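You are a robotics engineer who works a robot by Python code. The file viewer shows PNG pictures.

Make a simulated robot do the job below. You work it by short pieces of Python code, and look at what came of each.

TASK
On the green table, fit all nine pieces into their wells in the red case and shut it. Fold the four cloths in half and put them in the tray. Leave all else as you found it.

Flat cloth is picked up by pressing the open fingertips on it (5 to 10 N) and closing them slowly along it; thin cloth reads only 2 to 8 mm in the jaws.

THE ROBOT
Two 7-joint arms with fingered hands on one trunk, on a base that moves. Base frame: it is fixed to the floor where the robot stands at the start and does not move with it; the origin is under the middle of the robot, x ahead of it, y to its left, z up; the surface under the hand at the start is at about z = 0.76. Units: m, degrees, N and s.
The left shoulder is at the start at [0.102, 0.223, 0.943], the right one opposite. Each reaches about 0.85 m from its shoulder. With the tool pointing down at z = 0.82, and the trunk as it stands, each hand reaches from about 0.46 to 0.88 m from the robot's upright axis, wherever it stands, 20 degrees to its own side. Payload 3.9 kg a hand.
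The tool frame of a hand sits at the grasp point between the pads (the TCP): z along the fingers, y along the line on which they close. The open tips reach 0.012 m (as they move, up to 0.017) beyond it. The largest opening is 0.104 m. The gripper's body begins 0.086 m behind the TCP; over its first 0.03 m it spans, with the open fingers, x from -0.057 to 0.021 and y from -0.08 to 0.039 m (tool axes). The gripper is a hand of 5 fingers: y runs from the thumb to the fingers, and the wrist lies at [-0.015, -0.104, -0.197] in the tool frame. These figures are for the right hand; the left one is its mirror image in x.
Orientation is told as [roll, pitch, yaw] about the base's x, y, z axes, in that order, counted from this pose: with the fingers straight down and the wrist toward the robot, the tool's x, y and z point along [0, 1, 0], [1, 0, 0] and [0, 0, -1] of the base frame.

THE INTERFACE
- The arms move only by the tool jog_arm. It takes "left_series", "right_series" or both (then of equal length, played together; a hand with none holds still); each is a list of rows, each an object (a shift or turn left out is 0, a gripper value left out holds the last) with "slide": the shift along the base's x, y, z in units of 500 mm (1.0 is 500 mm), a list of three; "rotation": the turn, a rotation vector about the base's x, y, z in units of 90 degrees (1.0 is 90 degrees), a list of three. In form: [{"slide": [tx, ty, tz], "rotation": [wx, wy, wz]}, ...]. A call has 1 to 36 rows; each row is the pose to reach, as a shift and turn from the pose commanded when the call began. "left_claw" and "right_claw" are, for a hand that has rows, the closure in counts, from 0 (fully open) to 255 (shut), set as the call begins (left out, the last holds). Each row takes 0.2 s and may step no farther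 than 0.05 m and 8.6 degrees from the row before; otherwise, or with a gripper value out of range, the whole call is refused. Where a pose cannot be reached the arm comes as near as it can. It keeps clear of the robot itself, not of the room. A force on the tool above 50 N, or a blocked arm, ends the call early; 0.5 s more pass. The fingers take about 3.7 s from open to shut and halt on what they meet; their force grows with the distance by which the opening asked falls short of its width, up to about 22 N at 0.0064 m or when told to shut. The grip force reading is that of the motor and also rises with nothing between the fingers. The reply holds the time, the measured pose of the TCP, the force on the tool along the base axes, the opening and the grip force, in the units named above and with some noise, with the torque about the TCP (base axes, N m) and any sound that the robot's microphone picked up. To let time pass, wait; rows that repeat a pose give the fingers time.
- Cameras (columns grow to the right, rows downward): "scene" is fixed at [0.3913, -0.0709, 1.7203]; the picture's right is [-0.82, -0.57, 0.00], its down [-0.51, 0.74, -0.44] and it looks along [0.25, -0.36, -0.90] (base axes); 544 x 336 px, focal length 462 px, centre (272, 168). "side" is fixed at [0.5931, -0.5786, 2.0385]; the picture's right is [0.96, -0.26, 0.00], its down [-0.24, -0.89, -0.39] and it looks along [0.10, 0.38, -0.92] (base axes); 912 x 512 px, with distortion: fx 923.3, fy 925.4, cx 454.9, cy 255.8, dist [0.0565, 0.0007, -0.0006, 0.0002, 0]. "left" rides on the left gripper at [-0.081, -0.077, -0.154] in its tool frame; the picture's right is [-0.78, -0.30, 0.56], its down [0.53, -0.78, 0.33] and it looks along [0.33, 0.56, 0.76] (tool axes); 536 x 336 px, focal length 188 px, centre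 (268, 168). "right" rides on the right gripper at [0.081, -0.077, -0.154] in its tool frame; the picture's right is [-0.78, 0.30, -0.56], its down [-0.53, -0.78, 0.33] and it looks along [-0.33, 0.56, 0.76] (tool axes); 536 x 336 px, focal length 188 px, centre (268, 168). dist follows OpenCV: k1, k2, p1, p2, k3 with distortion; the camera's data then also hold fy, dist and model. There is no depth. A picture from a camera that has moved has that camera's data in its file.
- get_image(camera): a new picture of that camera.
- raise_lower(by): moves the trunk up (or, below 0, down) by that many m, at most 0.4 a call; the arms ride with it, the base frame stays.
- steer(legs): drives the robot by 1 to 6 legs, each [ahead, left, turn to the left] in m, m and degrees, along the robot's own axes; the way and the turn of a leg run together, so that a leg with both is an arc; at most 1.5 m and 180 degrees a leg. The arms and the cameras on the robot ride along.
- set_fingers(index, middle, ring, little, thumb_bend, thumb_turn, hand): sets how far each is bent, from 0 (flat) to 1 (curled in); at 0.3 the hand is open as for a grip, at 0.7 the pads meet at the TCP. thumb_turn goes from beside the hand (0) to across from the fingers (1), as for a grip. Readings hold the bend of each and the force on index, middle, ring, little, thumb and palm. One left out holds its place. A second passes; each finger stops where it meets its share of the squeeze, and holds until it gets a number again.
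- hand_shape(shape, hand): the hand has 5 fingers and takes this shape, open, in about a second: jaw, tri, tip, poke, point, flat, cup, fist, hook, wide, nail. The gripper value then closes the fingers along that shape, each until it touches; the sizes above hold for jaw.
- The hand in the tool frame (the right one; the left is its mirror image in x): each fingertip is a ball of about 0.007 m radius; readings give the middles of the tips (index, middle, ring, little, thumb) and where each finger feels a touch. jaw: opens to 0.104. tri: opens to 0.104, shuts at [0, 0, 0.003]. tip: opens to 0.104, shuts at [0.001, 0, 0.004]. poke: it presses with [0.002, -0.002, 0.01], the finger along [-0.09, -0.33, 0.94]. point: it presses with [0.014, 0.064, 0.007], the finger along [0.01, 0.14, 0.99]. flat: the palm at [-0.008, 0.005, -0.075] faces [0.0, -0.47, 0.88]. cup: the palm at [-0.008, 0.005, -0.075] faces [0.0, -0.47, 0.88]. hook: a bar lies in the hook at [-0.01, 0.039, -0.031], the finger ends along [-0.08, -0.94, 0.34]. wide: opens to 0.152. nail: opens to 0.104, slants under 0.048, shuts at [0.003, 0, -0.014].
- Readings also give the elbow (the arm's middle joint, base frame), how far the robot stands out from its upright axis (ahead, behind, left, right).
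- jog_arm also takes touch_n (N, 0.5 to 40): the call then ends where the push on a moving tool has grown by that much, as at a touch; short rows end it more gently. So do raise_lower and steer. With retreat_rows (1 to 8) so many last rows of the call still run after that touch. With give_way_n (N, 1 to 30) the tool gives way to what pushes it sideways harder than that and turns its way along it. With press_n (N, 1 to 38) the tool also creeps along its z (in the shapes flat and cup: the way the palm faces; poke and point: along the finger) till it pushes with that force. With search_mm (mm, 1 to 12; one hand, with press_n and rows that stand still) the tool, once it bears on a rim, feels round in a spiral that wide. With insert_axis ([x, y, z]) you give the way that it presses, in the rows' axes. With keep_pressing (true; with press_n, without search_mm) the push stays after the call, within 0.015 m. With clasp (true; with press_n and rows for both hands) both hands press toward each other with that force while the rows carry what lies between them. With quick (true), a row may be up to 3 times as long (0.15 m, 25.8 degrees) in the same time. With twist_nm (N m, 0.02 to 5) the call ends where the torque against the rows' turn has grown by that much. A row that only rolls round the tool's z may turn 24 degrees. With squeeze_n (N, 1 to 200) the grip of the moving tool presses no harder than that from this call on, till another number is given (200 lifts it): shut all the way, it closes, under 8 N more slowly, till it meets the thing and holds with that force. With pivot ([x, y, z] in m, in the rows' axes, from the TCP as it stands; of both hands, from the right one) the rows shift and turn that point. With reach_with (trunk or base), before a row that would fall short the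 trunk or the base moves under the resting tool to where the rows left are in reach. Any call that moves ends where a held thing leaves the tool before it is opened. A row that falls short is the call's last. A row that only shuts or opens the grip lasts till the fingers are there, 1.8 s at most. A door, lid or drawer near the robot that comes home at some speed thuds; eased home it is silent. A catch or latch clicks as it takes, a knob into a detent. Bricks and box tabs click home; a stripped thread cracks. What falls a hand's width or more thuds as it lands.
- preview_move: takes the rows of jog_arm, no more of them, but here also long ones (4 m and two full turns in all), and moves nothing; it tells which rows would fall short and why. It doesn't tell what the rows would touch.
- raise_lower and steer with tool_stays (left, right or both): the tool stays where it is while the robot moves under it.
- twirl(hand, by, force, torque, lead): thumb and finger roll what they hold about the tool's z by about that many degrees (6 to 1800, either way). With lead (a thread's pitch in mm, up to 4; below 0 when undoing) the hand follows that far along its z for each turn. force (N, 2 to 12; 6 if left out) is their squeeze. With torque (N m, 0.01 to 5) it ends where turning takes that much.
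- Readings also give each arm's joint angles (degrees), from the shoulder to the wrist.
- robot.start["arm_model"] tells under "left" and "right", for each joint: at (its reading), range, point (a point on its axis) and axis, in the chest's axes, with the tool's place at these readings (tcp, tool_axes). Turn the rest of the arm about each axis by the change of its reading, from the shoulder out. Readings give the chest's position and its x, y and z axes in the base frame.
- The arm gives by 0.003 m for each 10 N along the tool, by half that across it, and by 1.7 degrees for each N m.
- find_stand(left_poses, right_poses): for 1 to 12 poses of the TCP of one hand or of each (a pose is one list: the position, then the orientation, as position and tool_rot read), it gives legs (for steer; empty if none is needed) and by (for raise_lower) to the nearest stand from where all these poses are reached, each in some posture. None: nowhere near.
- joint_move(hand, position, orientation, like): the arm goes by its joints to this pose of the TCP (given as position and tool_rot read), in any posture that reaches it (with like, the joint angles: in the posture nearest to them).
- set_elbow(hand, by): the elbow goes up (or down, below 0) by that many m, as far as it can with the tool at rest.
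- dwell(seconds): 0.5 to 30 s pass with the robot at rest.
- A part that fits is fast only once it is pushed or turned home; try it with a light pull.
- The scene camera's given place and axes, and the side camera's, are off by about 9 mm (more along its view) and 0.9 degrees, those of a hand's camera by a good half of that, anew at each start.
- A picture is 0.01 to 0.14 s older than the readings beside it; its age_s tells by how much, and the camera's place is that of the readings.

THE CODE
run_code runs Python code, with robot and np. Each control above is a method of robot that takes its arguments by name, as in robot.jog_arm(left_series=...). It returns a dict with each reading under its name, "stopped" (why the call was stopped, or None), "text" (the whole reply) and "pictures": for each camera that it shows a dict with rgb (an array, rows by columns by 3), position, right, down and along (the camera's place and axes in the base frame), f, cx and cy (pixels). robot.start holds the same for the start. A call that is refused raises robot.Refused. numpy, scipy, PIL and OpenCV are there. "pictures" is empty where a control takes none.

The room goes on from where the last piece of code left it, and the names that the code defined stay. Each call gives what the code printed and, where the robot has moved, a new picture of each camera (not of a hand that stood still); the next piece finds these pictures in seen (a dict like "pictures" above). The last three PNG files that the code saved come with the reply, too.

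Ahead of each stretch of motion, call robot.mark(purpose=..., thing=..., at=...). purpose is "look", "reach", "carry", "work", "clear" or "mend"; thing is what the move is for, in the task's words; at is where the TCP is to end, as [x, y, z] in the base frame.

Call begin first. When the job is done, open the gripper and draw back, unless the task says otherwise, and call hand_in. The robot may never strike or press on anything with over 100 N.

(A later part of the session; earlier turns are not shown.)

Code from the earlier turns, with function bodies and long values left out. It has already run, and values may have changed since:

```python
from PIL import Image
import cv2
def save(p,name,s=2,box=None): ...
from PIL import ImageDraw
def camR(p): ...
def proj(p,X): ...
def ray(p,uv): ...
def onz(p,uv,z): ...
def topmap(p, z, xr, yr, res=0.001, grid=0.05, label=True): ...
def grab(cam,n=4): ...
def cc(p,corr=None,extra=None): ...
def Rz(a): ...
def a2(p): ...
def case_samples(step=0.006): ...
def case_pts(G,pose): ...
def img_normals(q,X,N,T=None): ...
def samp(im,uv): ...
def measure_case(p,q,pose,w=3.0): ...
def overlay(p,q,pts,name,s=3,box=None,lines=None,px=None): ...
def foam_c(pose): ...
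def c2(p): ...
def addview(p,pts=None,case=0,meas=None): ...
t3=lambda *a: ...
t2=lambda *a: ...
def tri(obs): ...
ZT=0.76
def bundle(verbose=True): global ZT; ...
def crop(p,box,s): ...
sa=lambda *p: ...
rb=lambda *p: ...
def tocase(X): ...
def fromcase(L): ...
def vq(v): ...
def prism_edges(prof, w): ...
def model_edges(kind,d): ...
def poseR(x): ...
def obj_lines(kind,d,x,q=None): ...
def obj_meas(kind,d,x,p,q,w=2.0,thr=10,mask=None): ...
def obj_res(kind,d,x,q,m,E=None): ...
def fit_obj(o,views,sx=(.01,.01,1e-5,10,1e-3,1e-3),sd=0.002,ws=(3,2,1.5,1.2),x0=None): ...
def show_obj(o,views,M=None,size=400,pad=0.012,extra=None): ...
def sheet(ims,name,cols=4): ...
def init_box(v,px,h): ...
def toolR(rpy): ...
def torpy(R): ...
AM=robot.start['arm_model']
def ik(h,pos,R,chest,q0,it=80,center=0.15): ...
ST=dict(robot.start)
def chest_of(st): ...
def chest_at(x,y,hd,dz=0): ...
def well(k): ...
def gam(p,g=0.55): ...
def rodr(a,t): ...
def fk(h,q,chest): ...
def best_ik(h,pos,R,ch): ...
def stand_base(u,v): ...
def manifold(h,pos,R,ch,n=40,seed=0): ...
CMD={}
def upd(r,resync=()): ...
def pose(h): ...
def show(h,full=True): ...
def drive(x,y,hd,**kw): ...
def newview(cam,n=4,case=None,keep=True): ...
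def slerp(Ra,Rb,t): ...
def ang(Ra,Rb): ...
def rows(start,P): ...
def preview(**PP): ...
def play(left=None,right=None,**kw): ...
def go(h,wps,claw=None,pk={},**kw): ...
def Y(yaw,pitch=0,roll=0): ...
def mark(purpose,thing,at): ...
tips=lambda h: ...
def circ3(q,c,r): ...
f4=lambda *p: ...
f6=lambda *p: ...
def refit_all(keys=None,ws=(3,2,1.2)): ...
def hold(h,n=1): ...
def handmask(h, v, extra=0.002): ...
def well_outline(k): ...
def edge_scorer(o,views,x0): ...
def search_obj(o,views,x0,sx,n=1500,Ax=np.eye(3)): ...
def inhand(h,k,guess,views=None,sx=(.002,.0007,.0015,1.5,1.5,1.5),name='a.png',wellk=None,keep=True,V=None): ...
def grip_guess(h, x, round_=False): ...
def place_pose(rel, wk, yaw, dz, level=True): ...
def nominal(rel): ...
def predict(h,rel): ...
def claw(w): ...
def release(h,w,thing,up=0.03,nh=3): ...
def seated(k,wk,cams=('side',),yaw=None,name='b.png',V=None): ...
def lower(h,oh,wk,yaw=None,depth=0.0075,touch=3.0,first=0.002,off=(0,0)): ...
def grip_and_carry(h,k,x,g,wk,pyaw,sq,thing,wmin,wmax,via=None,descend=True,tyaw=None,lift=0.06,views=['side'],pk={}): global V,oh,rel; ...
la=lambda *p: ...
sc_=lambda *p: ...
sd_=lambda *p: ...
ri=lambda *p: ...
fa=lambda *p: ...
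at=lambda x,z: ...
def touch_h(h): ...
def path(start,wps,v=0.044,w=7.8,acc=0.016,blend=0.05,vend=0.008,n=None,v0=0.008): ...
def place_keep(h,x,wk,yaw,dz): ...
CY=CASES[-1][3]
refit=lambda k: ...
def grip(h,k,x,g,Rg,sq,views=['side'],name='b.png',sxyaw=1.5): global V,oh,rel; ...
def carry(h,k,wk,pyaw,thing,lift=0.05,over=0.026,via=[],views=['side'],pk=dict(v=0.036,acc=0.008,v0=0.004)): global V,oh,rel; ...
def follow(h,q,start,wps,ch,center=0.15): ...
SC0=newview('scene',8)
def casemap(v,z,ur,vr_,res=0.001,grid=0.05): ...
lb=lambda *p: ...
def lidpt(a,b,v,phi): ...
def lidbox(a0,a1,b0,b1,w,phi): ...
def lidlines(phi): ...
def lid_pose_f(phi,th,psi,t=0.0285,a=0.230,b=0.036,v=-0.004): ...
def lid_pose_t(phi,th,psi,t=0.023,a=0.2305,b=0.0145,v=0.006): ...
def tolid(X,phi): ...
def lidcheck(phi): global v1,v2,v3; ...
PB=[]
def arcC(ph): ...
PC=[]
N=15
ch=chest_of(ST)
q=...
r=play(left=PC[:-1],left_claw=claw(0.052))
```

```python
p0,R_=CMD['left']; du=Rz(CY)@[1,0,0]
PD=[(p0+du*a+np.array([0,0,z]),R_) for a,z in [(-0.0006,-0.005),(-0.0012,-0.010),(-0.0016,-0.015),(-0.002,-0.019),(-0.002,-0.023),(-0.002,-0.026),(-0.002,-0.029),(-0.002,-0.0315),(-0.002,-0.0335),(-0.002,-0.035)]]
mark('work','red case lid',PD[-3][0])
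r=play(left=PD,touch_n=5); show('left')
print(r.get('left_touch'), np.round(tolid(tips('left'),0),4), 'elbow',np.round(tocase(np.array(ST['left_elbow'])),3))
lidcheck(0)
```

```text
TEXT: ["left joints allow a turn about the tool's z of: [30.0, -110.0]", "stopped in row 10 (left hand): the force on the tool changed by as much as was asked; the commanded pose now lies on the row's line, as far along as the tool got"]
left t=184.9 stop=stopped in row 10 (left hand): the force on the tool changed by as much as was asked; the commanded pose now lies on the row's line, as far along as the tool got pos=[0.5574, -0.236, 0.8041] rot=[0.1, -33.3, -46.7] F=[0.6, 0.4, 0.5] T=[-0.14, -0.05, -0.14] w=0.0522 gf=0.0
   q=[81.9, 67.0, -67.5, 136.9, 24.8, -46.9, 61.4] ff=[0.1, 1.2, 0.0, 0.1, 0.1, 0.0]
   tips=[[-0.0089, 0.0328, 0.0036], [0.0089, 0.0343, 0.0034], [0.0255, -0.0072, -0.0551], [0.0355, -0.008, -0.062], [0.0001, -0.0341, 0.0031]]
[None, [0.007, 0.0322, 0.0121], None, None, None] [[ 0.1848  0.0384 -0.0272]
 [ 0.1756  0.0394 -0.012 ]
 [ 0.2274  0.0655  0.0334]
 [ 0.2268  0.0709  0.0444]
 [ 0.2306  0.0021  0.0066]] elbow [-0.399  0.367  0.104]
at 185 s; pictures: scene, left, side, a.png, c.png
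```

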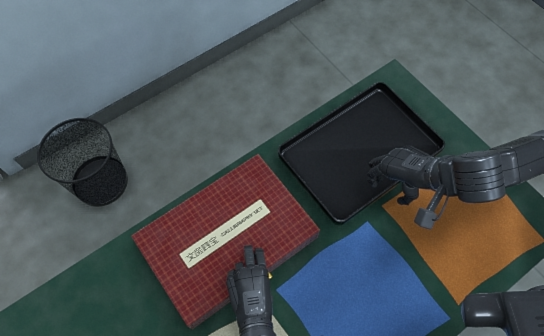

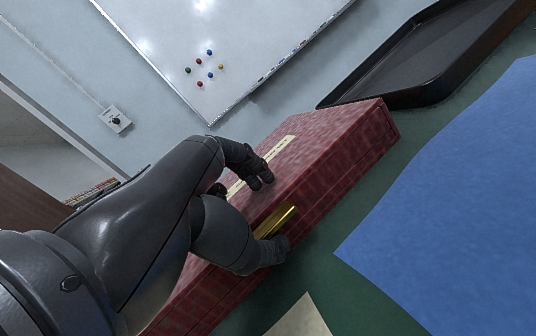

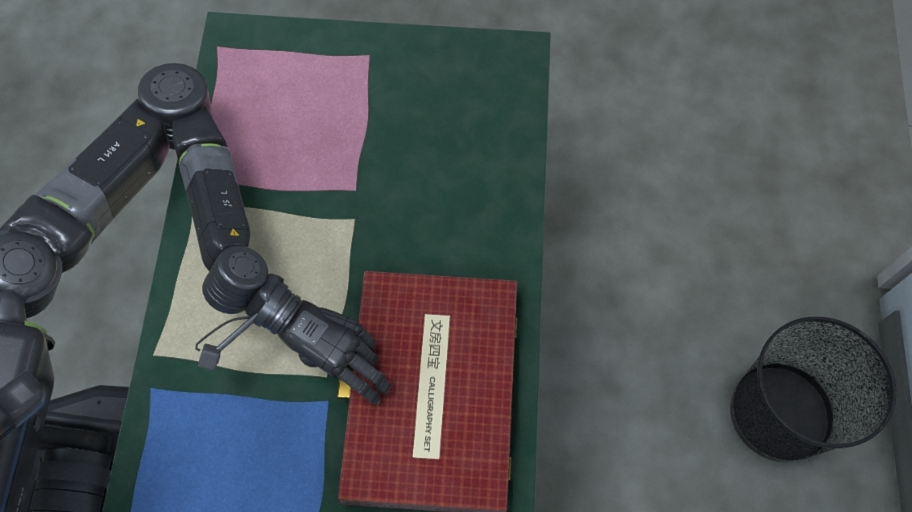

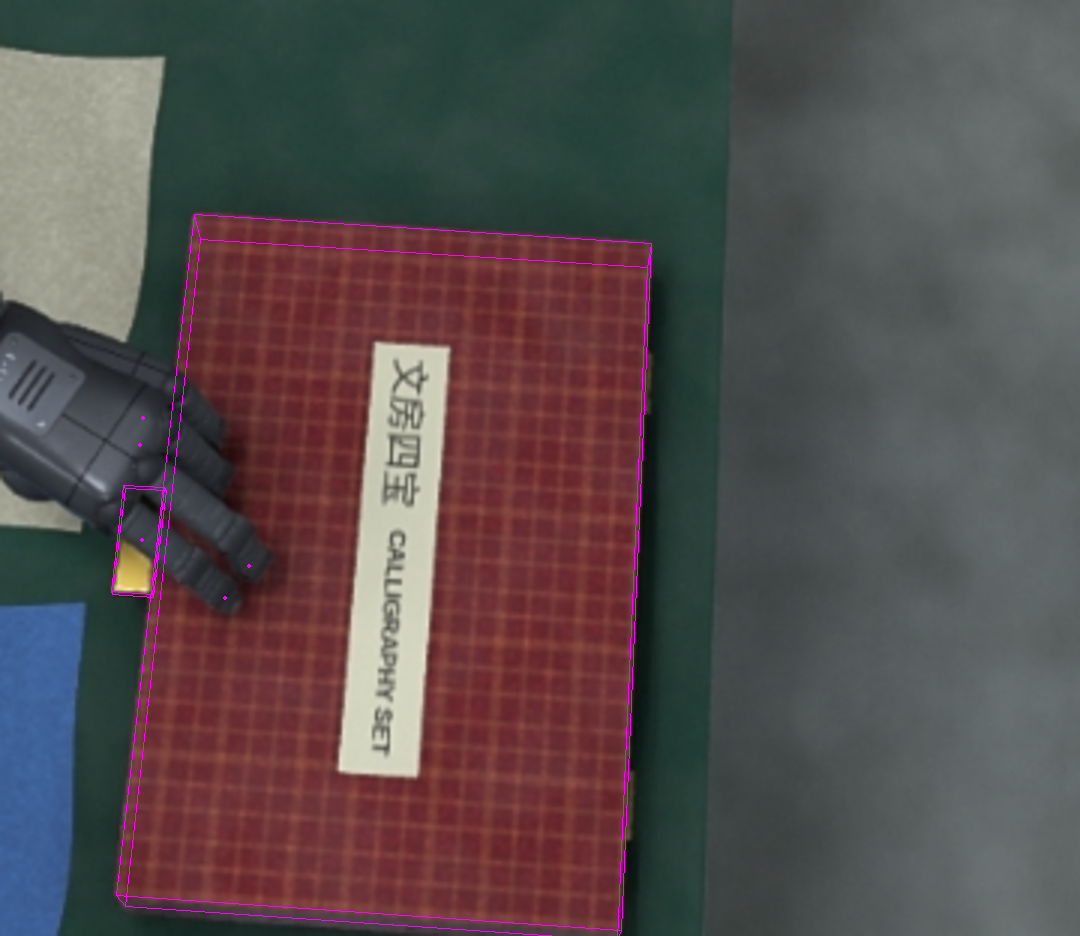

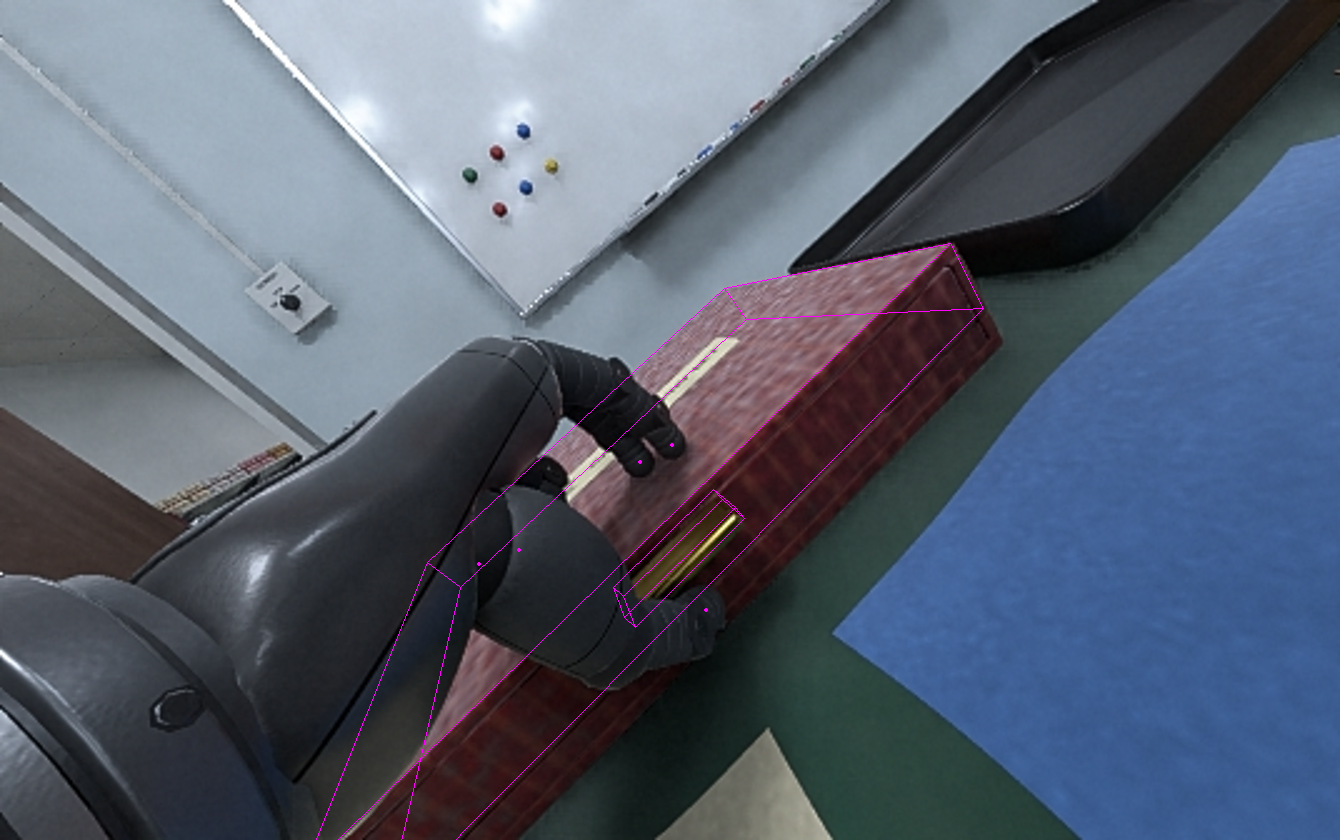

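```python
SD1=newview('side',6,keep=False); SC1=newview('scene',6,keep=False); L1=dict(p=grab('left',4),ex=np.zeros(6))
casemap(SD1,ZT+0.002,(-0.45,0.17),(-0.3,0.65),0.0008).save('a.png')
casemap(SC1,ZT+0.002,(-0.45,0.17),(-0.65,0.2),0.0008).save('b.png')
R1=dict(p=grab('right',4),ex=np.zeros(6))
save(R1['p'],'c.png',2.5)
```

```text
at 185 s; pictures: a.png, b.png, c.png
```

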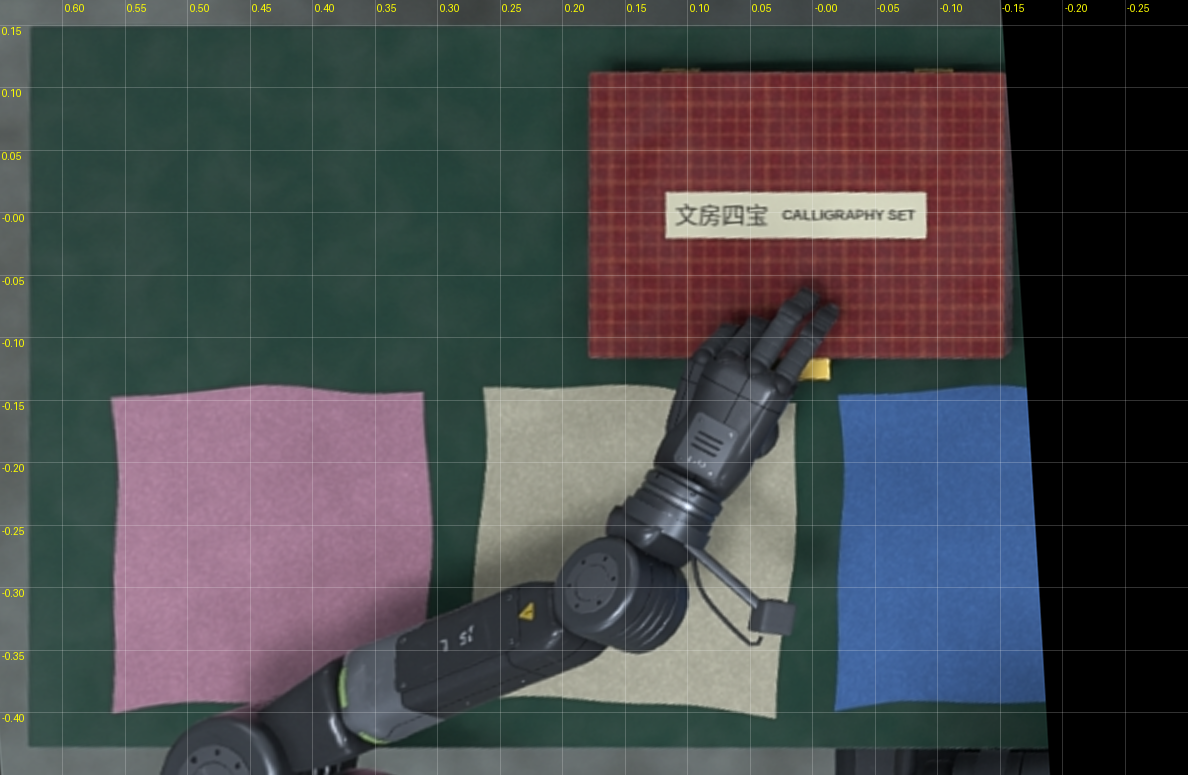

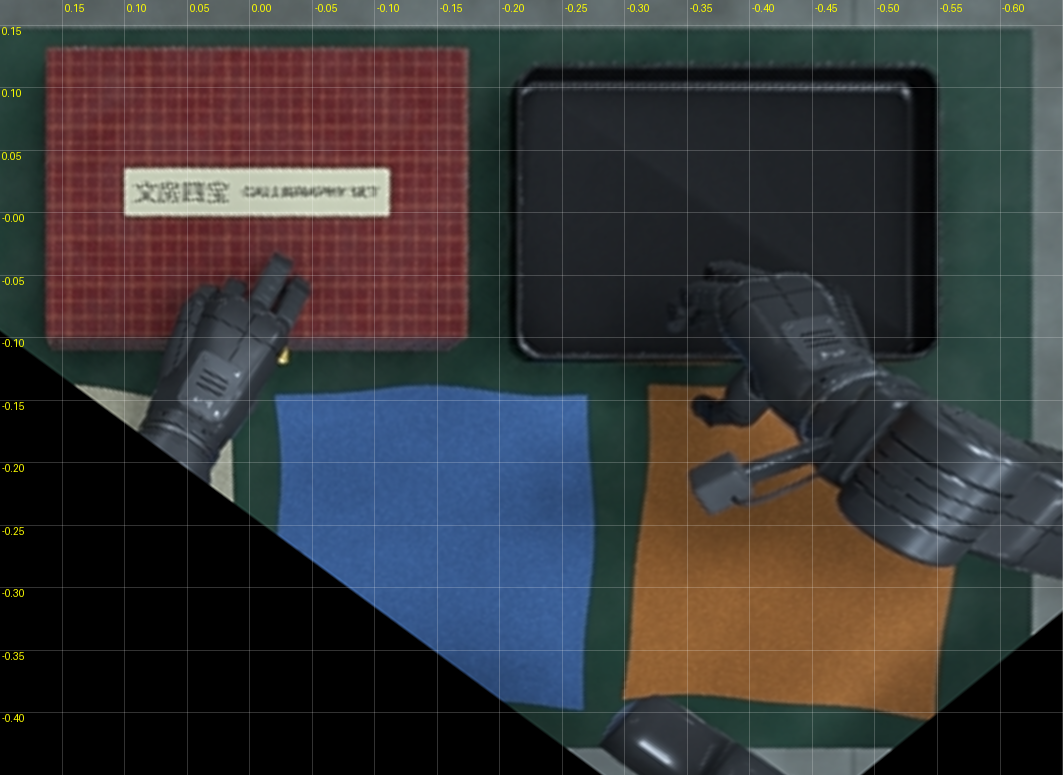

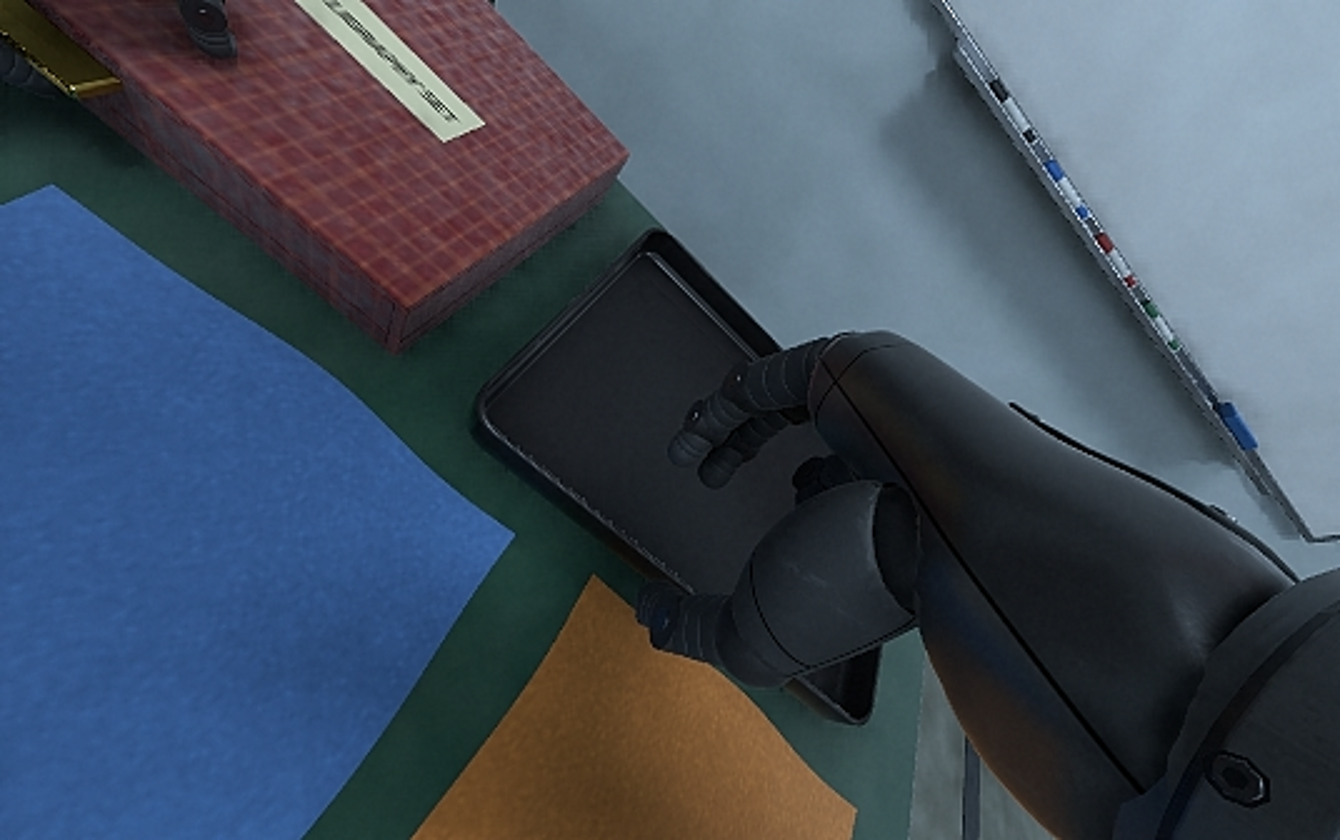

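```python
import matplotlib
matplotlib.use('Agg')
import matplotlib.pyplot as plt
def samp(v,z,U,V):
    X=fromcase(np.stack([U,V,np.zeros_like(U)],-1)); X[...,2]=z
    uv=proj(vq(v),X)-0.5
    return cv2.remap(v['p']['rgb'].astype(np.float32),uv[...,0].astype(np.float32),uv[...,1].astype(np.float32),cv2.INTER_LINEAR,borderValue=(np.nan,)*3)
def edge(v,A,B,hw=0.016,z=ZT+0.002,n=120):
    A=np.array(A);B=np.array(B);d=(B-A)/np.linalg.norm(B-A);nn=np.array([-d[1],d[0]])
    s=np.linspace(0.02,0.98,n); t=np.linspace(-hw,hw,129)
    Pq=A+s[:,None,None]*(B-A)+t[None,:,None]*nn
    I=samp(v,z,Pq[...,0],Pq[...,1]); out=[]
    for i in range(n):
        a=I[i,:10].mean(0);b=I[i,-10:].mean(0); f=(I[i]-a)@(b-a)/((b-a)@(b-a))
        k=np.argmin(np.convolve(abs(f-0.5),np.ones(5),'same')[5:-5])+5; w=slice(max(0,k-20),k+21)
        out.append(t[w][0]+(1-np.clip(f[w],0,1)).sum()*(t[1]-t[0]))
    return s*np.linalg.norm(B-A),np.array(out)
try:
    fig,ax=plt.subplots(3,1,figsize=(12,9))
    for v,nm in((R1,'R'),(L1,'L'),(SC1,'sc')):
        s,e=edge(v,(-0.146,-0.020),(-0.146,-0.270)); ax[0].plot(s,e*1e3,'.-',label=nm)
    for v,nm in((R1,'R'),(SC1,'sc')):
        s,e=edge(v,(-0.146,-0.270),(-0.398,-0.267)); ax[1].plot(s,e*1e3,'.-',label=nm)
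    for v,nm in((L1,'L'),(SD1,'sd')):
        s,e=edge(v,(-0.146,-0.020),(-0.398,-0.017)); ax[2].plot(s,e*1e3,'.-',label=nm)
    for a in ax: a.legend(); a.grid(); a.set_ylim(-10,10)
    plt.savefig('a.png')
except Exception as ex: print(ex)
save(gam(R1['p'],0.6),'b.png',6,(175,80,365,300))
save(gam(L1['p'],0.6),'c.png',6,(305,0,536,130))
```

```text
Traceback (most recent call last):
  File "code81", line 1, in <module>
    import matplotlib
ModuleNotFoundError: No module named 'matplotlib'
at 185 s; pictures: none, as the robot has not moved
```

```python
def samp(v,z,U,V):
    X=fromcase(np.stack([U,V,np.zeros_like(U)],-1)); X[...,2]=z
    uv=proj(vq(v),X)-0.5
    return cv2.remap(v['p']['rgb'].astype(np.float32),uv[...,0].astype(np.float32),uv[...,1].astype(np.float32),cv2.INTER_LINEAR,borderValue=(0,0,0))
def edge(v,A,B,hw=0.016,z=ZT+0.002,n=120):
    A=np.array(A);B=np.array(B);d=(B-A)/np.linalg.norm(B-A);nn=np.array([-d[1],d[0]])
    s=np.linspace(0.02,0.98,n); t=np.linspace(-hw,hw,129)
    Pq=A+s[:,None,None]*(B-A)+t[None,:,None]*nn
    I=samp(v,z,Pq[...,0],Pq[...,1]); out=[]
    for i in range(n):
        a=I[i,:10].mean(0);b=I[i,-10:].mean(0); f=(I[i]-a)@(b-a)/((b-a)@(b-a)+1e-6)
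        k=np.argmin(np.convolve(abs(f-0.5),np.ones(5),'same')[5:-5])+5; w=slice(max(0,k-20),k+21)
        out.append(t[w][0]+(1-np.clip(f[w],0,1)).sum()*(t[1]-t[0]))
    return s*np.linalg.norm(B-A),np.array(out)
im=Image.new('RGB',(1250,900),'white'); d=ImageDraw.Draw(im)
for k,(A,B,vs) in enumerate([((-0.146,-0.020),(-0.146,-0.270),(R1,L1,SC1)),((-0.146,-0.270),(-0.398,-0.267),(R1,L1,SC1)),((-0.146,-0.020),(-0.398,-0.017),(R1,L1,SD1))]):
    d.line([(0,150+300*k),(1250,150+300*k)],fill='gray')
    for v,c in zip(vs,('red','green','blue')):
        s,e=edge(v,A,B); d.line([(a*5000,150+300*k-np.clip(b,-0.009,0.009)*15000) for a,b in zip(s,e)],fill=c)
im.save('a.png')
save(gam(R1['p'],0.6),'b.png',5,(175,80,365,300))
save(gam(L1['p'],0.6),'c.png',5,(305,0,536,130))
```

```text
at 185 s; pictures: a.png, b.png, c.png
```

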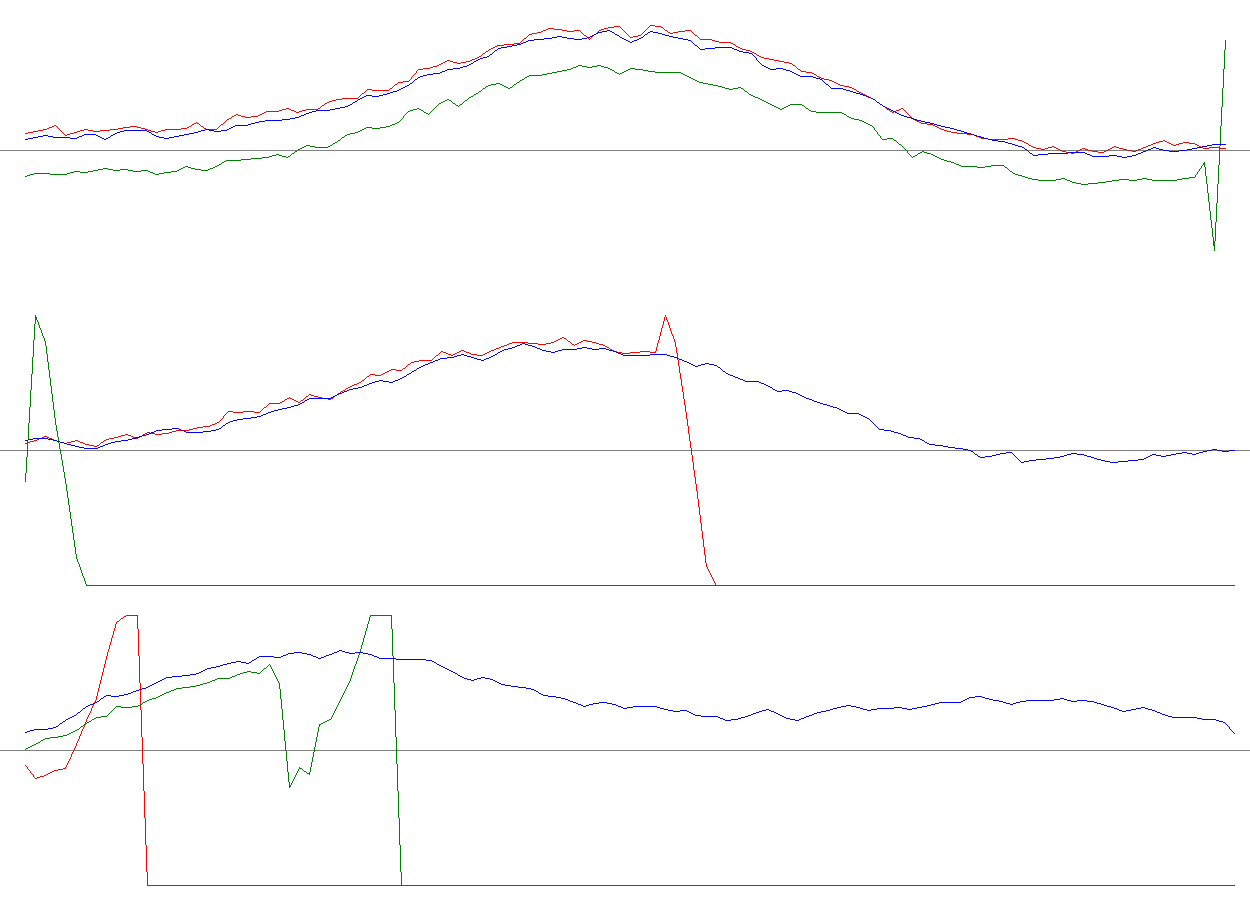

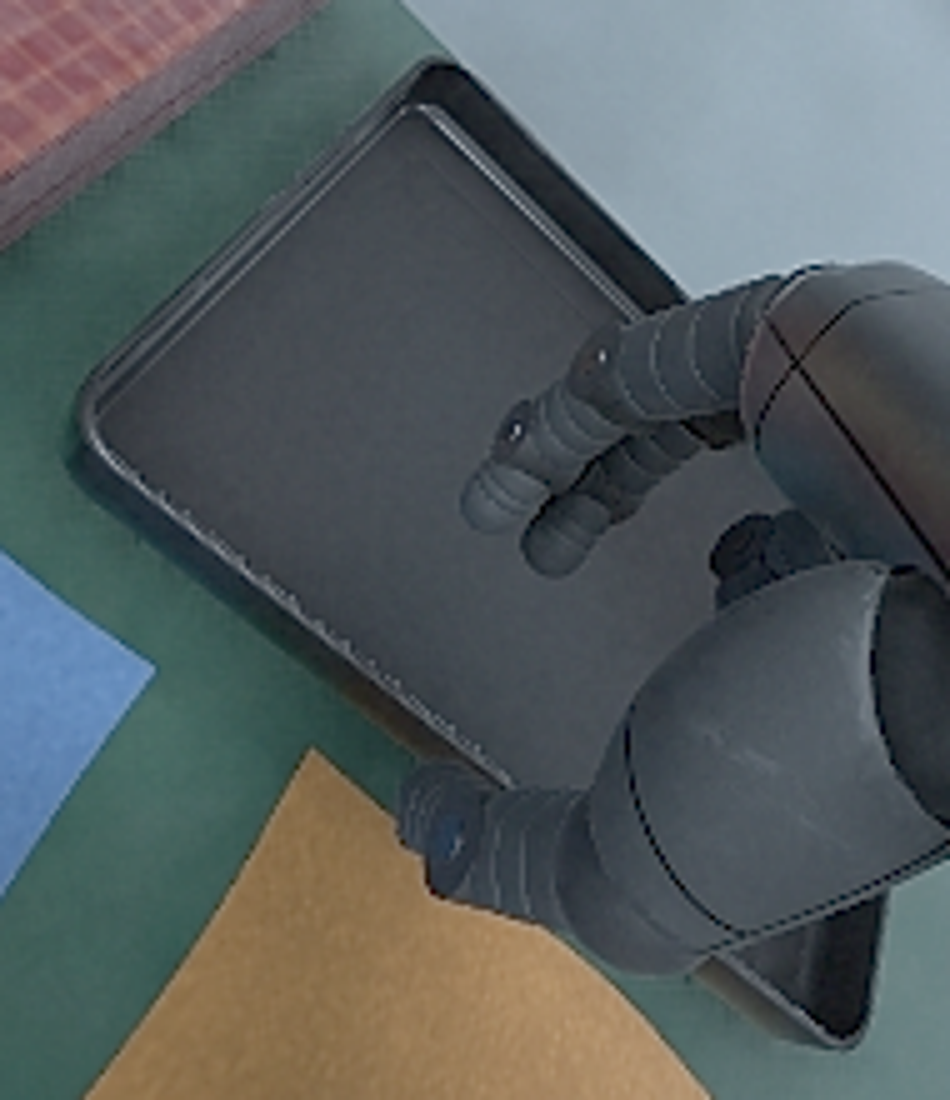

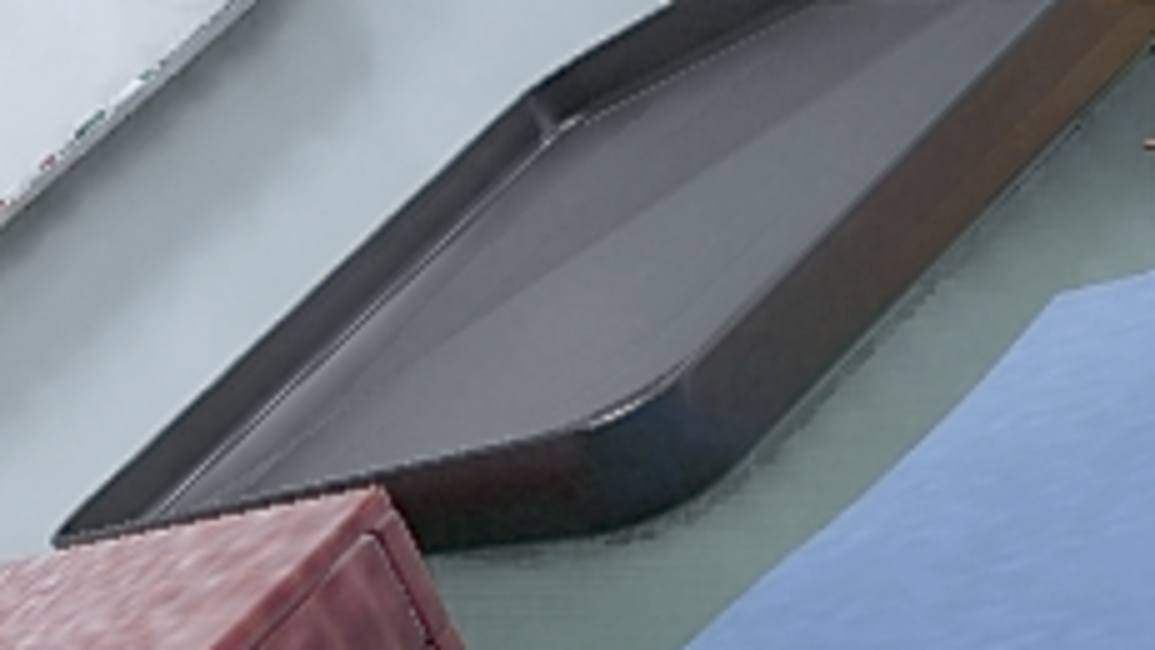

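```python
def cpt(u,v,h): 
    X=fromcase([u,v,0]); X[2]=ZT+h; return X
def rect(u0,u1,v0,v1,h): return [cpt(u0,v0,h),cpt(u1,v0,h),cpt(u1,v1,h),cpt(u0,v1,h),cpt(u0,v0,h)]
def dens(L,n=12): return [a+(b-a)*t for a,b in zip(L[:-1],L[1:]) for t in np.linspace(0,1,n)]
TR=(-0.123,0.106,-0.539,-0.210); TH=0.027
def traylines(): return [dens(rect(*TR,0)),dens(rect(*TR,TH))]
overlay(gam(R1['p'],0.6),vq(R1),None,'a.png',5,(175,80,365,300),traylines())
overlay(gam(L1['p'],0.6),vq(L1),None,'b.png',5,(305,0,536,130),traylines())
overlay(gam(SC0['p'],0.6),vq(SC0),None,'c.png',6,(265,70,460,235),traylines())
```

```text
at 185 s; pictures: a.png, b.png, c.png
```

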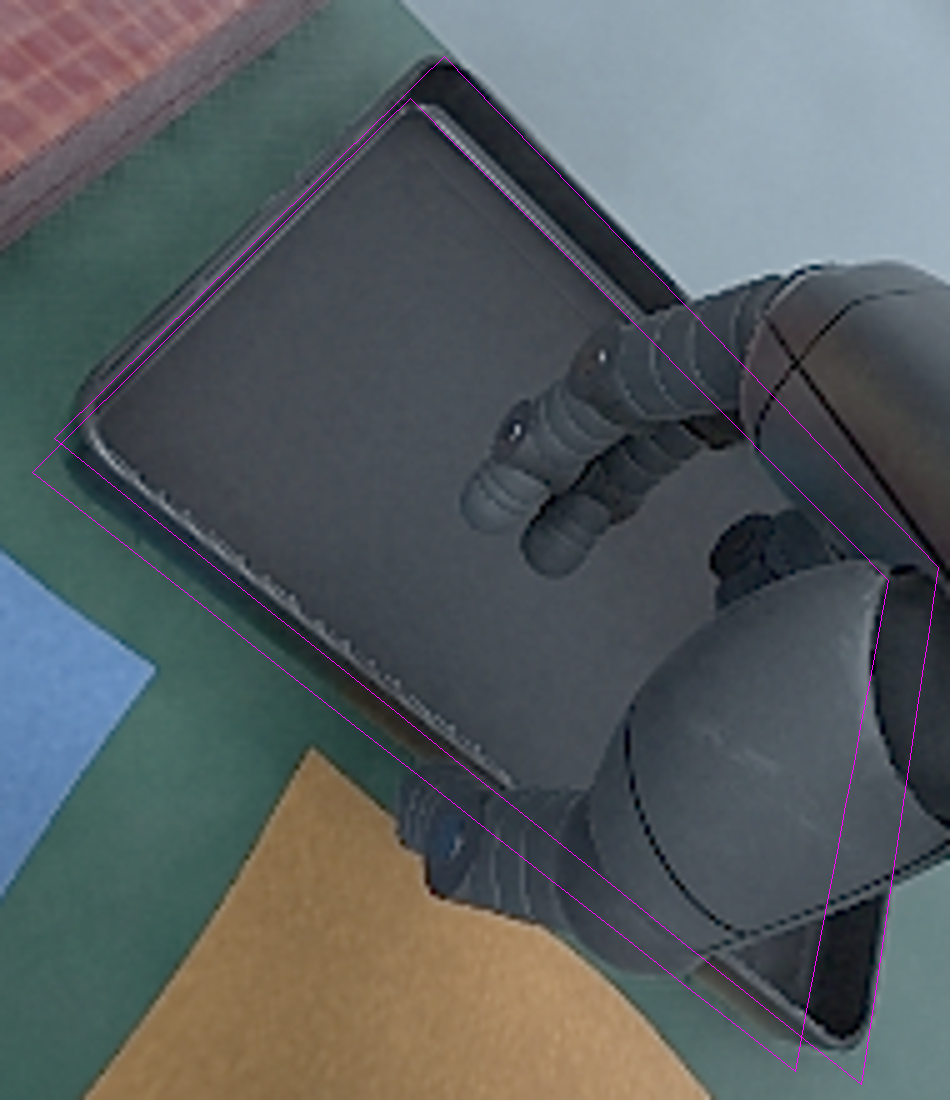

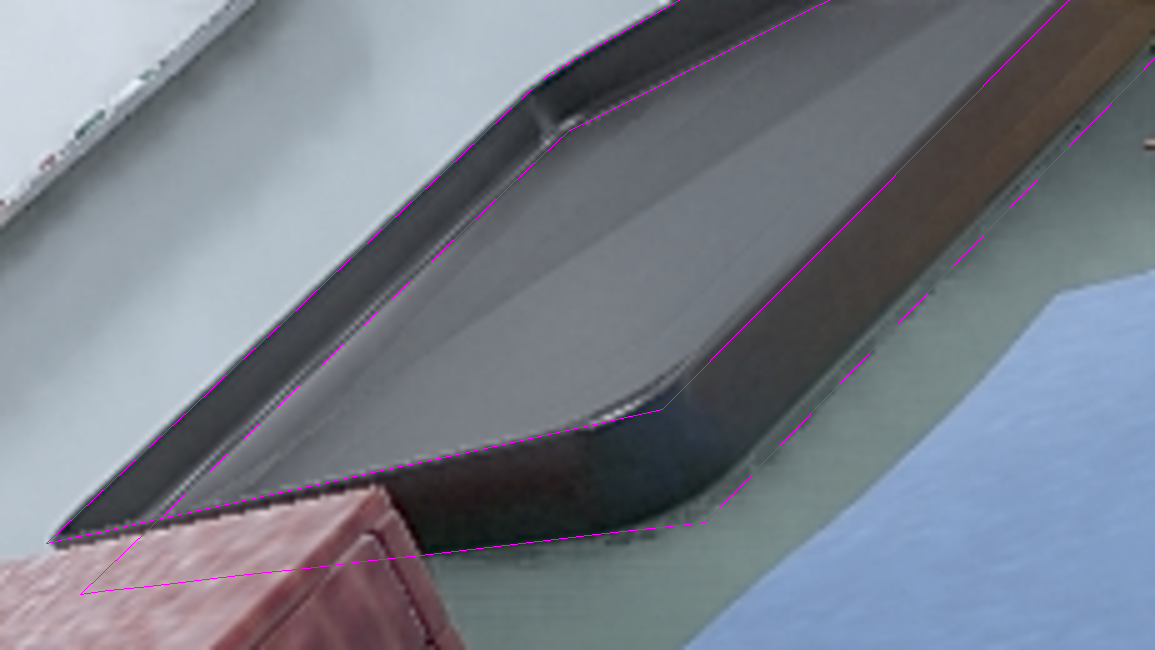

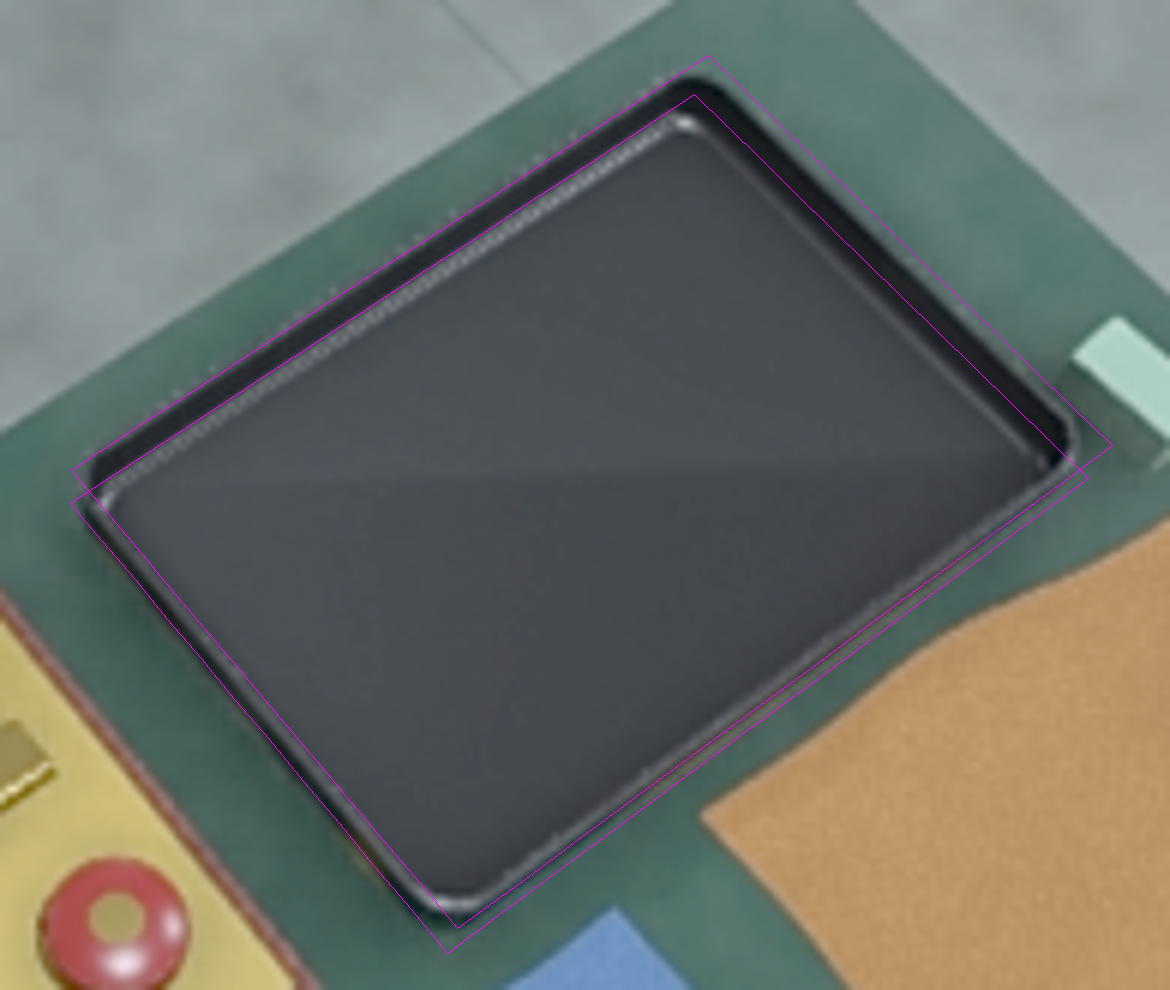

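```python
TR=(-0.118,0.107,-0.533,-0.208); TC=(-0.005,-0.371)
SG={'left':1,'right':-1}
def hp(h,u,v,hz,pitch=-3,yin=8,half=0.10,rot=0):
    d=Rz(rot)@[0,SG[h]*half,0]
    return cpt(u+d[0],v+d[1],hz),Y(CY+rot-SG[h]*yin,pitch=pitch)
print([AM['left']['range'],AM['right']['range']])
for ub in (-0.72,-0.75,-0.78):
  for dv in (0,0.12):
    xy=stand_base(ub,0); ch=chest_at(xy[0],xy[1],CY)
    for h in ('left','right'):
        q=np.array(ST[h+'_joint angles'],float); out=[]
        for (u,hz,pt) in [(-0.272,0.08,-3),(-0.272,0.012,-3),(-0.272,0.17,-10),(0.075,0.12,-25),(-0.02,0.04,-35)]:
            p_,R_=hp(h,u,dv,hz,pt); q,e,m,pts=ik(h,p_,R_,ch,q,120)
            out.append('%s e%.3f m%d el%.2f'%(np.round(q).astype(int).tolist(),e,m,pts[3][2]-ZT))
        print(ub,dv,h); print('   '+'\n   '.join(out))
```

```text
[[[-66.0, 170.0], [-23.0, 147.0], [-147.0, 147.0], [2.0, 144.0], [-164.0, 164.0], [-115.0, 115.0], [-172.0, 172.0]], [[-66.0, 170.0], [-23.0, 147.0], [-147.0, 147.0], [2.0, 144.0], [-164.0, 164.0], [-115.0, 115.0], [-172.0, 172.0]]]
-0.72 0 left
   [120, 43, -79, 138, 69, -94, 85] e0.000 m6 el0.23
   [107, 43, -82, 141, 54, -94, 86] e0.000 m3 el0.17
   [131, 43, -73, 135, 77, -97, 82] e0.000 m9 el0.28
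   [98, 21, -57, 74, 34, -64, 38] e0.000 m44 el0.14
   [72, 29, -49, 106, 9, -66, 50] e0.000 m37 el0.02
-0.72 0 right
   [126, 43, -86, 138, -110, 89, -93] e0.000 m6 el0.26
   [117, 43, -93, 141, -124, 87, -89] e0.000 m3 el0.22
   [135, 43, -78, 134, -102, 93, -96] e0.000 m9 el0.30
   [120, 26, -96, 74, -128, 48, -122] e0.000 m35 el0.24
   [103, 39, -90, 106, -163, 60, -98] e0.013 m1 el0.16
-0.72 0.12 left
   [104, 69, -61, 141, 72, -88, 61] e0.000 m3 el0.18
   [88, 71, -61, 143, 58, -82, 63] e0.005 m1 el0.15
   [117, 67, -57, 137, 81, -93, 60] e0.000 m6 el0.21
   [95, 34, -50, 75, 43, -59, 25] e0.000 m55 el0.13
   [67, 46, -41, 108, 22, -54, 44] e0.000 m36 el0.04
-0.72 0.12 right
   [134, 18, -93, 125, -108, 87, -79] e0.000 m19 el0.31
   [127, 16, -101, 127, -119, 85, -73] e0.000 m16 el0.28
   [142, 19, -86, 122, -102, 91, -83] e0.000 m21 el0.36
   [123, 8, -101, 62, -128, 50, -114] e0.000 m30 el0.26
   [114, 18, -103, 96, -162, 67, -84] e0.000 m2 el0.20
-0.75 0 left
   [117, 43, -78, 132, 66, -92, 80] e0.000 m11 el0.22
   [104, 43, -80, 135, 53, -91, 81] e0.000 m8 el0.17
   [128, 42, -73, 130, 74, -95, 78] e0.000 m14 el0.27
   [100, 17, -56, 63, 35, -59, 33] e0.000 m39 el0.14
   [75, 27, -49, 99, 10, -62, 48] e0.000 m45 el0.02
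-0.75 0 right
   [125, 43, -87, 132, -112, 87, -98] e0.000 m11 el0.25
   [116, 43, -92, 135, -125, 85, -94] e0.000 m9 el0.21
   [134, 43, -79, 130, -105, 91, -101] e0.000 m14 el0.29
   [120, 21, -98, 63, -123, 44, -127] e0.000 m40 el0.24
   [103, 36, -89, 99, -163, 56, -100] e0.007 m1 el0.15
-0.75 0.12 left
   [104, 66, -63, 135, 70, -87, 58] e0.000 m8 el0.18
   [89, 68, -63, 138, 57, -81, 60] e0.000 m6 el0.14
   [116, 65, -59, 132, 77, -91, 57] e0.000 m11 el0.21
   [97, 29, -49, 65, 44, -57, 20] e0.000 m51 el0.13
   [70, 42, -42, 100, 23, -51, 40] e0.000 m43 el0.04
-0.75 0.12 right
   [132, 19, -94, 120, -109, 85, -84] e0.000 m23 el0.30
   [125, 17, -100, 122, -120, 83, -78] e0.000 m21 el0.27
   [140, 20, -87, 118, -104, 89, -88] e0.000 m25 el0.35
   [121, 3, -102, 50, -122, 46, -121] e0.000 m25 el0.25
   [113, 16, -103, 89, -161, 62, -86] e0.000 m2 el0.20
-0.78 0 left
   [115, 42, -78, 127, 64, -91, 75] e0.000 m17 el0.21
   [103, 42, -79, 129, 52, -89, 76] e0.000 m14 el0.16
   [125, 41, -73, 125, 70, -94, 73] e0.000 m19 el0.26
   [102, 12, -54, 50, 36, -54, 27] e0.000 m34 el0.15
   [77, 25, -50, 91, 11, -58, 46] e0.000 m47 el0.03
-0.78 0 right
   [124, 42, -87, 127, -113, 84, -102] e0.000 m17 el0.25
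   [115, 43, -92, 129, -125, 82, -98] e0.000 m14 el0.21
   [132, 42, -81, 125, -107, 88, -105] e0.000 m19 el0.29
   [120, 16, -99, 50, -116, 39, -136] e0.000 m36 el0.24
   [103, 33, -89, 91, -163, 51, -103] e0.001 m1 el0.15
-0.78 0.12 left
   [104, 64, -64, 129, 68, -85, 55] e0.000 m14 el0.18
   [90, 65, -64, 132, 57, -80, 57] e0.000 m12 el0.14
   [115, 62, -60, 127, 74, -90, 54] e0.000 m17 el0.21
   [99, 23, -47, 53, 44, -53, 13] e0.000 m45 el0.14
   [73, 39, -42, 93, 24, -49, 36] e0.000 m51 el0.04
-0.78 0.12 right
   [130, 19, -94, 115, -111, 83, -89] e0.000 m29 el0.30
   [123, 18, -100, 117, -121, 81, -84] e0.000 m26 el0.26
   [139, 20, -88, 113, -107, 87, -93] e0.000 m28 el0.34
   [119, -4, -101, 32, -114, 41, -134] e0.000 m18 el0.24
   [112, 14, -103, 81, -160, 56, -89] e0.000 m3 el0.20
at 185 s; pictures: none, as the robot has not moved
```

```python
print(ST['trunk travel left (down, up)'],ST['chest position'],ST['chest axes'],ST['stands out'],ST['right_elbow'],ST['right_joint angles'])
for dz in (0,0.08):
  for ub in (-0.75,):
    xy=stand_base(ub,0); ch=chest_at(xy[0],xy[1],CY,dz)
    for h in ('left','right'):
        q=np.array(ST[h+'_joint angles'],float); out=[]
        for (u,hz,pt) in [(-0.272,0.012,-3),(0.075,0.12,-15),(-0.02,0.03,-20),(-0.02,0.03,-28),(-0.07,0.06,-28)]:
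            p_,R_=hp(h,u,0,hz,pt); q,e,m,pts=ik(h,p_,R_,ch,q,120)
            out.append('%s e%.3f m%d el%s'%(np.round(q).astype(int).tolist(),e,m,np.round(tocase(pts[3])+[0,0,0.018],2)))
        print(dz,ub,h); print('   '+'\n   '.join(out))
```

```text
[-0.086, 0.306] [0.065, -0.2155, 0.9569] [[0.8921, -0.3139, -0.3249], [0.3319, 0.9433, -0.0001], [0.3065, -0.1077, 0.9457]] [0.58, 0.45, 0.59, 0.53] [0.16, -0.737, 0.97] [113.7, 49.5, -66.7, 126.1, -105.5, 94.4, -116.8]
0 -0.75 left
   [104, 43, -80, 135, 53, -92, 81] e0.000 m8 el[-0.39  0.43  0.17]
   [106, 12, -57, 50, 44, -65, 25] e0.000 m34 el[-0.32  0.27  0.18]
   [88, 28, -59, 91, 30, -69, 47] e0.000 m46 el[-0.36  0.36  0.08]
   [80, 28, -54, 96, 19, -65, 48] e0.000 m48 el[-0.38  0.36  0.05]
   [83, 33, -56, 108, 21, -74, 53] e0.000 m36 el[-0.39  0.39  0.07]
0 -0.75 right
   [116, 43, -92, 135, -125, 85, -94] e0.000 m9 el[-0.39 -0.43  0.21]
   [121, 15, -95, 50, -108, 51, -145] e0.000 m27 el[-0.33 -0.29  0.25]
   [112, 32, -95, 91, -139, 55, -112] e0.000 m25 el[-0.36 -0.38  0.19]
   [106, 35, -91, 95, -153, 56, -105] e0.000 m10 el[-0.37 -0.39  0.17]
   [109, 39, -90, 108, -151, 64, -104] e0.000 m12 el[-0.38 -0.42  0.18]
0.08 -0.75 left
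   [84, 43, -77, 134, 35, -91, 76] e0.000 m9 el[-0.41  0.43  0.16]
   [97, 13, -57, 54, 39, -59, 28] e0.000 m36 el[-0.33  0.28  0.21]
   [76, 26, -55, 89, 20, -63, 46] e0.000 m48 el[-0.39  0.35  0.11]
   [68, 25, -50, 93, 9, -58, 46] e0.000 m48 el[-0.41  0.35  0.07]
   [67, 29, -49, 106, 10, -68, 49] e0.000 m37 el[-0.42  0.37  0.08]
0.08 -0.75 right
   [103, 43, -97, 134, -141, 82, -92] e0.000 m10 el[-0.39 -0.43  0.23]
   [115, 17, -99, 54, -114, 44, -137] e0.000 m35 el[-0.33 -0.3   0.29]
   [102, 32, -95, 89, -150, 52, -107] e0.000 m14 el[-0.36 -0.38  0.23]
   [97, 34, -92, 92, -163, 52, -99] e0.009 m1 el[-0.37 -0.39  0.2 ]
   [98, 38, -90, 106, -163, 61, -99] e0.004 m1 el[-0.38 -0.41  0.21]
at 185 s; pictures: none, as the robot has not moved
```

```python
UB=-0.75
def basecase(): 
    x,y,hd=ST['robot x, y, heading']; c=tocase(np.array([x,y,0.])); return c[0],c[1],hd-CY
print(basecase())
ub0,vb0,_=basecase()
VB=-0.148
pl=hp('left',-0.272+(ub0-UB),VB+(vb0-VB),0.085,-2,6,0.106); pr=hp('right',-0.272+(ub0-UB),VB+(vb0-VB),0.085,-2,6,0.106)
p0,R_=CMD['left']
PL=path(CMD['left'],[(p0+[0,0,0.006]-du*0.006,R_,0.004),(p0+[0,0,0.010]-du*0.034,Y(CY-25,pitch=-30),0.012),(p0+[0,0,0.045]-du*0.055,Y(CY-18,pitch=-18),0.02),pl],v=0.03,w=6,acc=0.008,v0=0.004)
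PR=path(CMD['right'],[pr],n=len(PL))
for p_,R_ in PL:
    T=np.array(ST['left_fingertips'])@R_.T+p_
    print(np.round(tocase(p_),3),np.round(torpy(R_)),'idx',np.round(tolid(T[0],0),3),'mid',np.round(tolid(T[1],0),3),'th',np.round(tolid(T[4],0),3))
preview(left=PL,right=PR)
```

```text
(np.float64(-0.6324843502860683), np.float64(-0.14974790325862739), np.float64(0.2111537792311644))
[-0.102 -0.006  0.029] [  0. -33. -47.] idx [ 0.19   0.043 -0.027] mid [ 0.181  0.044 -0.012] th [0.236 0.007 0.007]
[-0.117 -0.006  0.032] [  0. -32. -45.] idx [ 0.204  0.046 -0.027] mid [ 0.195  0.047 -0.011] th [0.252 0.011 0.006]
[-0.134 -0.006  0.04 ] [ -0. -28. -43.] idx [ 0.22   0.051 -0.026] mid [ 0.211  0.052 -0.011] th [0.27  0.02  0.006]
[-0.143 -0.006  0.054] [ -0. -23. -40.] idx [ 0.226  0.063 -0.025] mid [ 0.219  0.063 -0.009] th [0.281 0.037 0.005]
[-0.15  -0.007  0.066] [ -0. -18. -37.] idx [ 0.232  0.072 -0.026] mid [ 0.225  0.073 -0.009] th [0.29  0.052 0.002]
[-0.153 -0.016  0.069] [ -0. -14. -34.] idx [ 0.233  0.072 -0.033] mid [ 0.227  0.072 -0.016] th [ 0.294  0.057 -0.008]
[-0.153 -0.026  0.068] [ -0.  -9. -31.] idx [ 0.233  0.069 -0.041] mid [ 0.228  0.069 -0.024] th [ 0.296  0.058 -0.019]
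[-0.154 -0.034  0.068] [ -0.  -6. -28.] idx [ 0.233  0.067 -0.048] mid [ 0.228  0.067 -0.031] th [ 0.297  0.06  -0.029]
[-0.154 -0.04   0.067] [ -0.  -4. -27.] idx [ 0.233  0.065 -0.053] mid [ 0.229  0.065 -0.035] th [ 0.298  0.061 -0.035]
[-0.154 -0.044  0.067] [ -0.  -2. -25.] idx [ 0.233  0.064 -0.056] mid [ 0.229  0.064 -0.038] th [ 0.298  0.062 -0.04 ]
every row is in reach
left fingertips at the last pose, as now bent (base frame): [[0.516, -0.276, 0.843], [0.524, -0.26, 0.843], [0.493, -0.227, 0.901], [0.496, -0.216, 0.908], [0.459, -0.239, 0.842]]
right fingertips at the last pose, as now bent (base frame): [[0.451, -0.451, 0.844], [0.446, -0.468, 0.844], [0.405, -0.475, 0.902], [0.401, -0.486, 0.908], [0.391, -0.445, 0.843]]
at 185 s; pictures: scene, side
```

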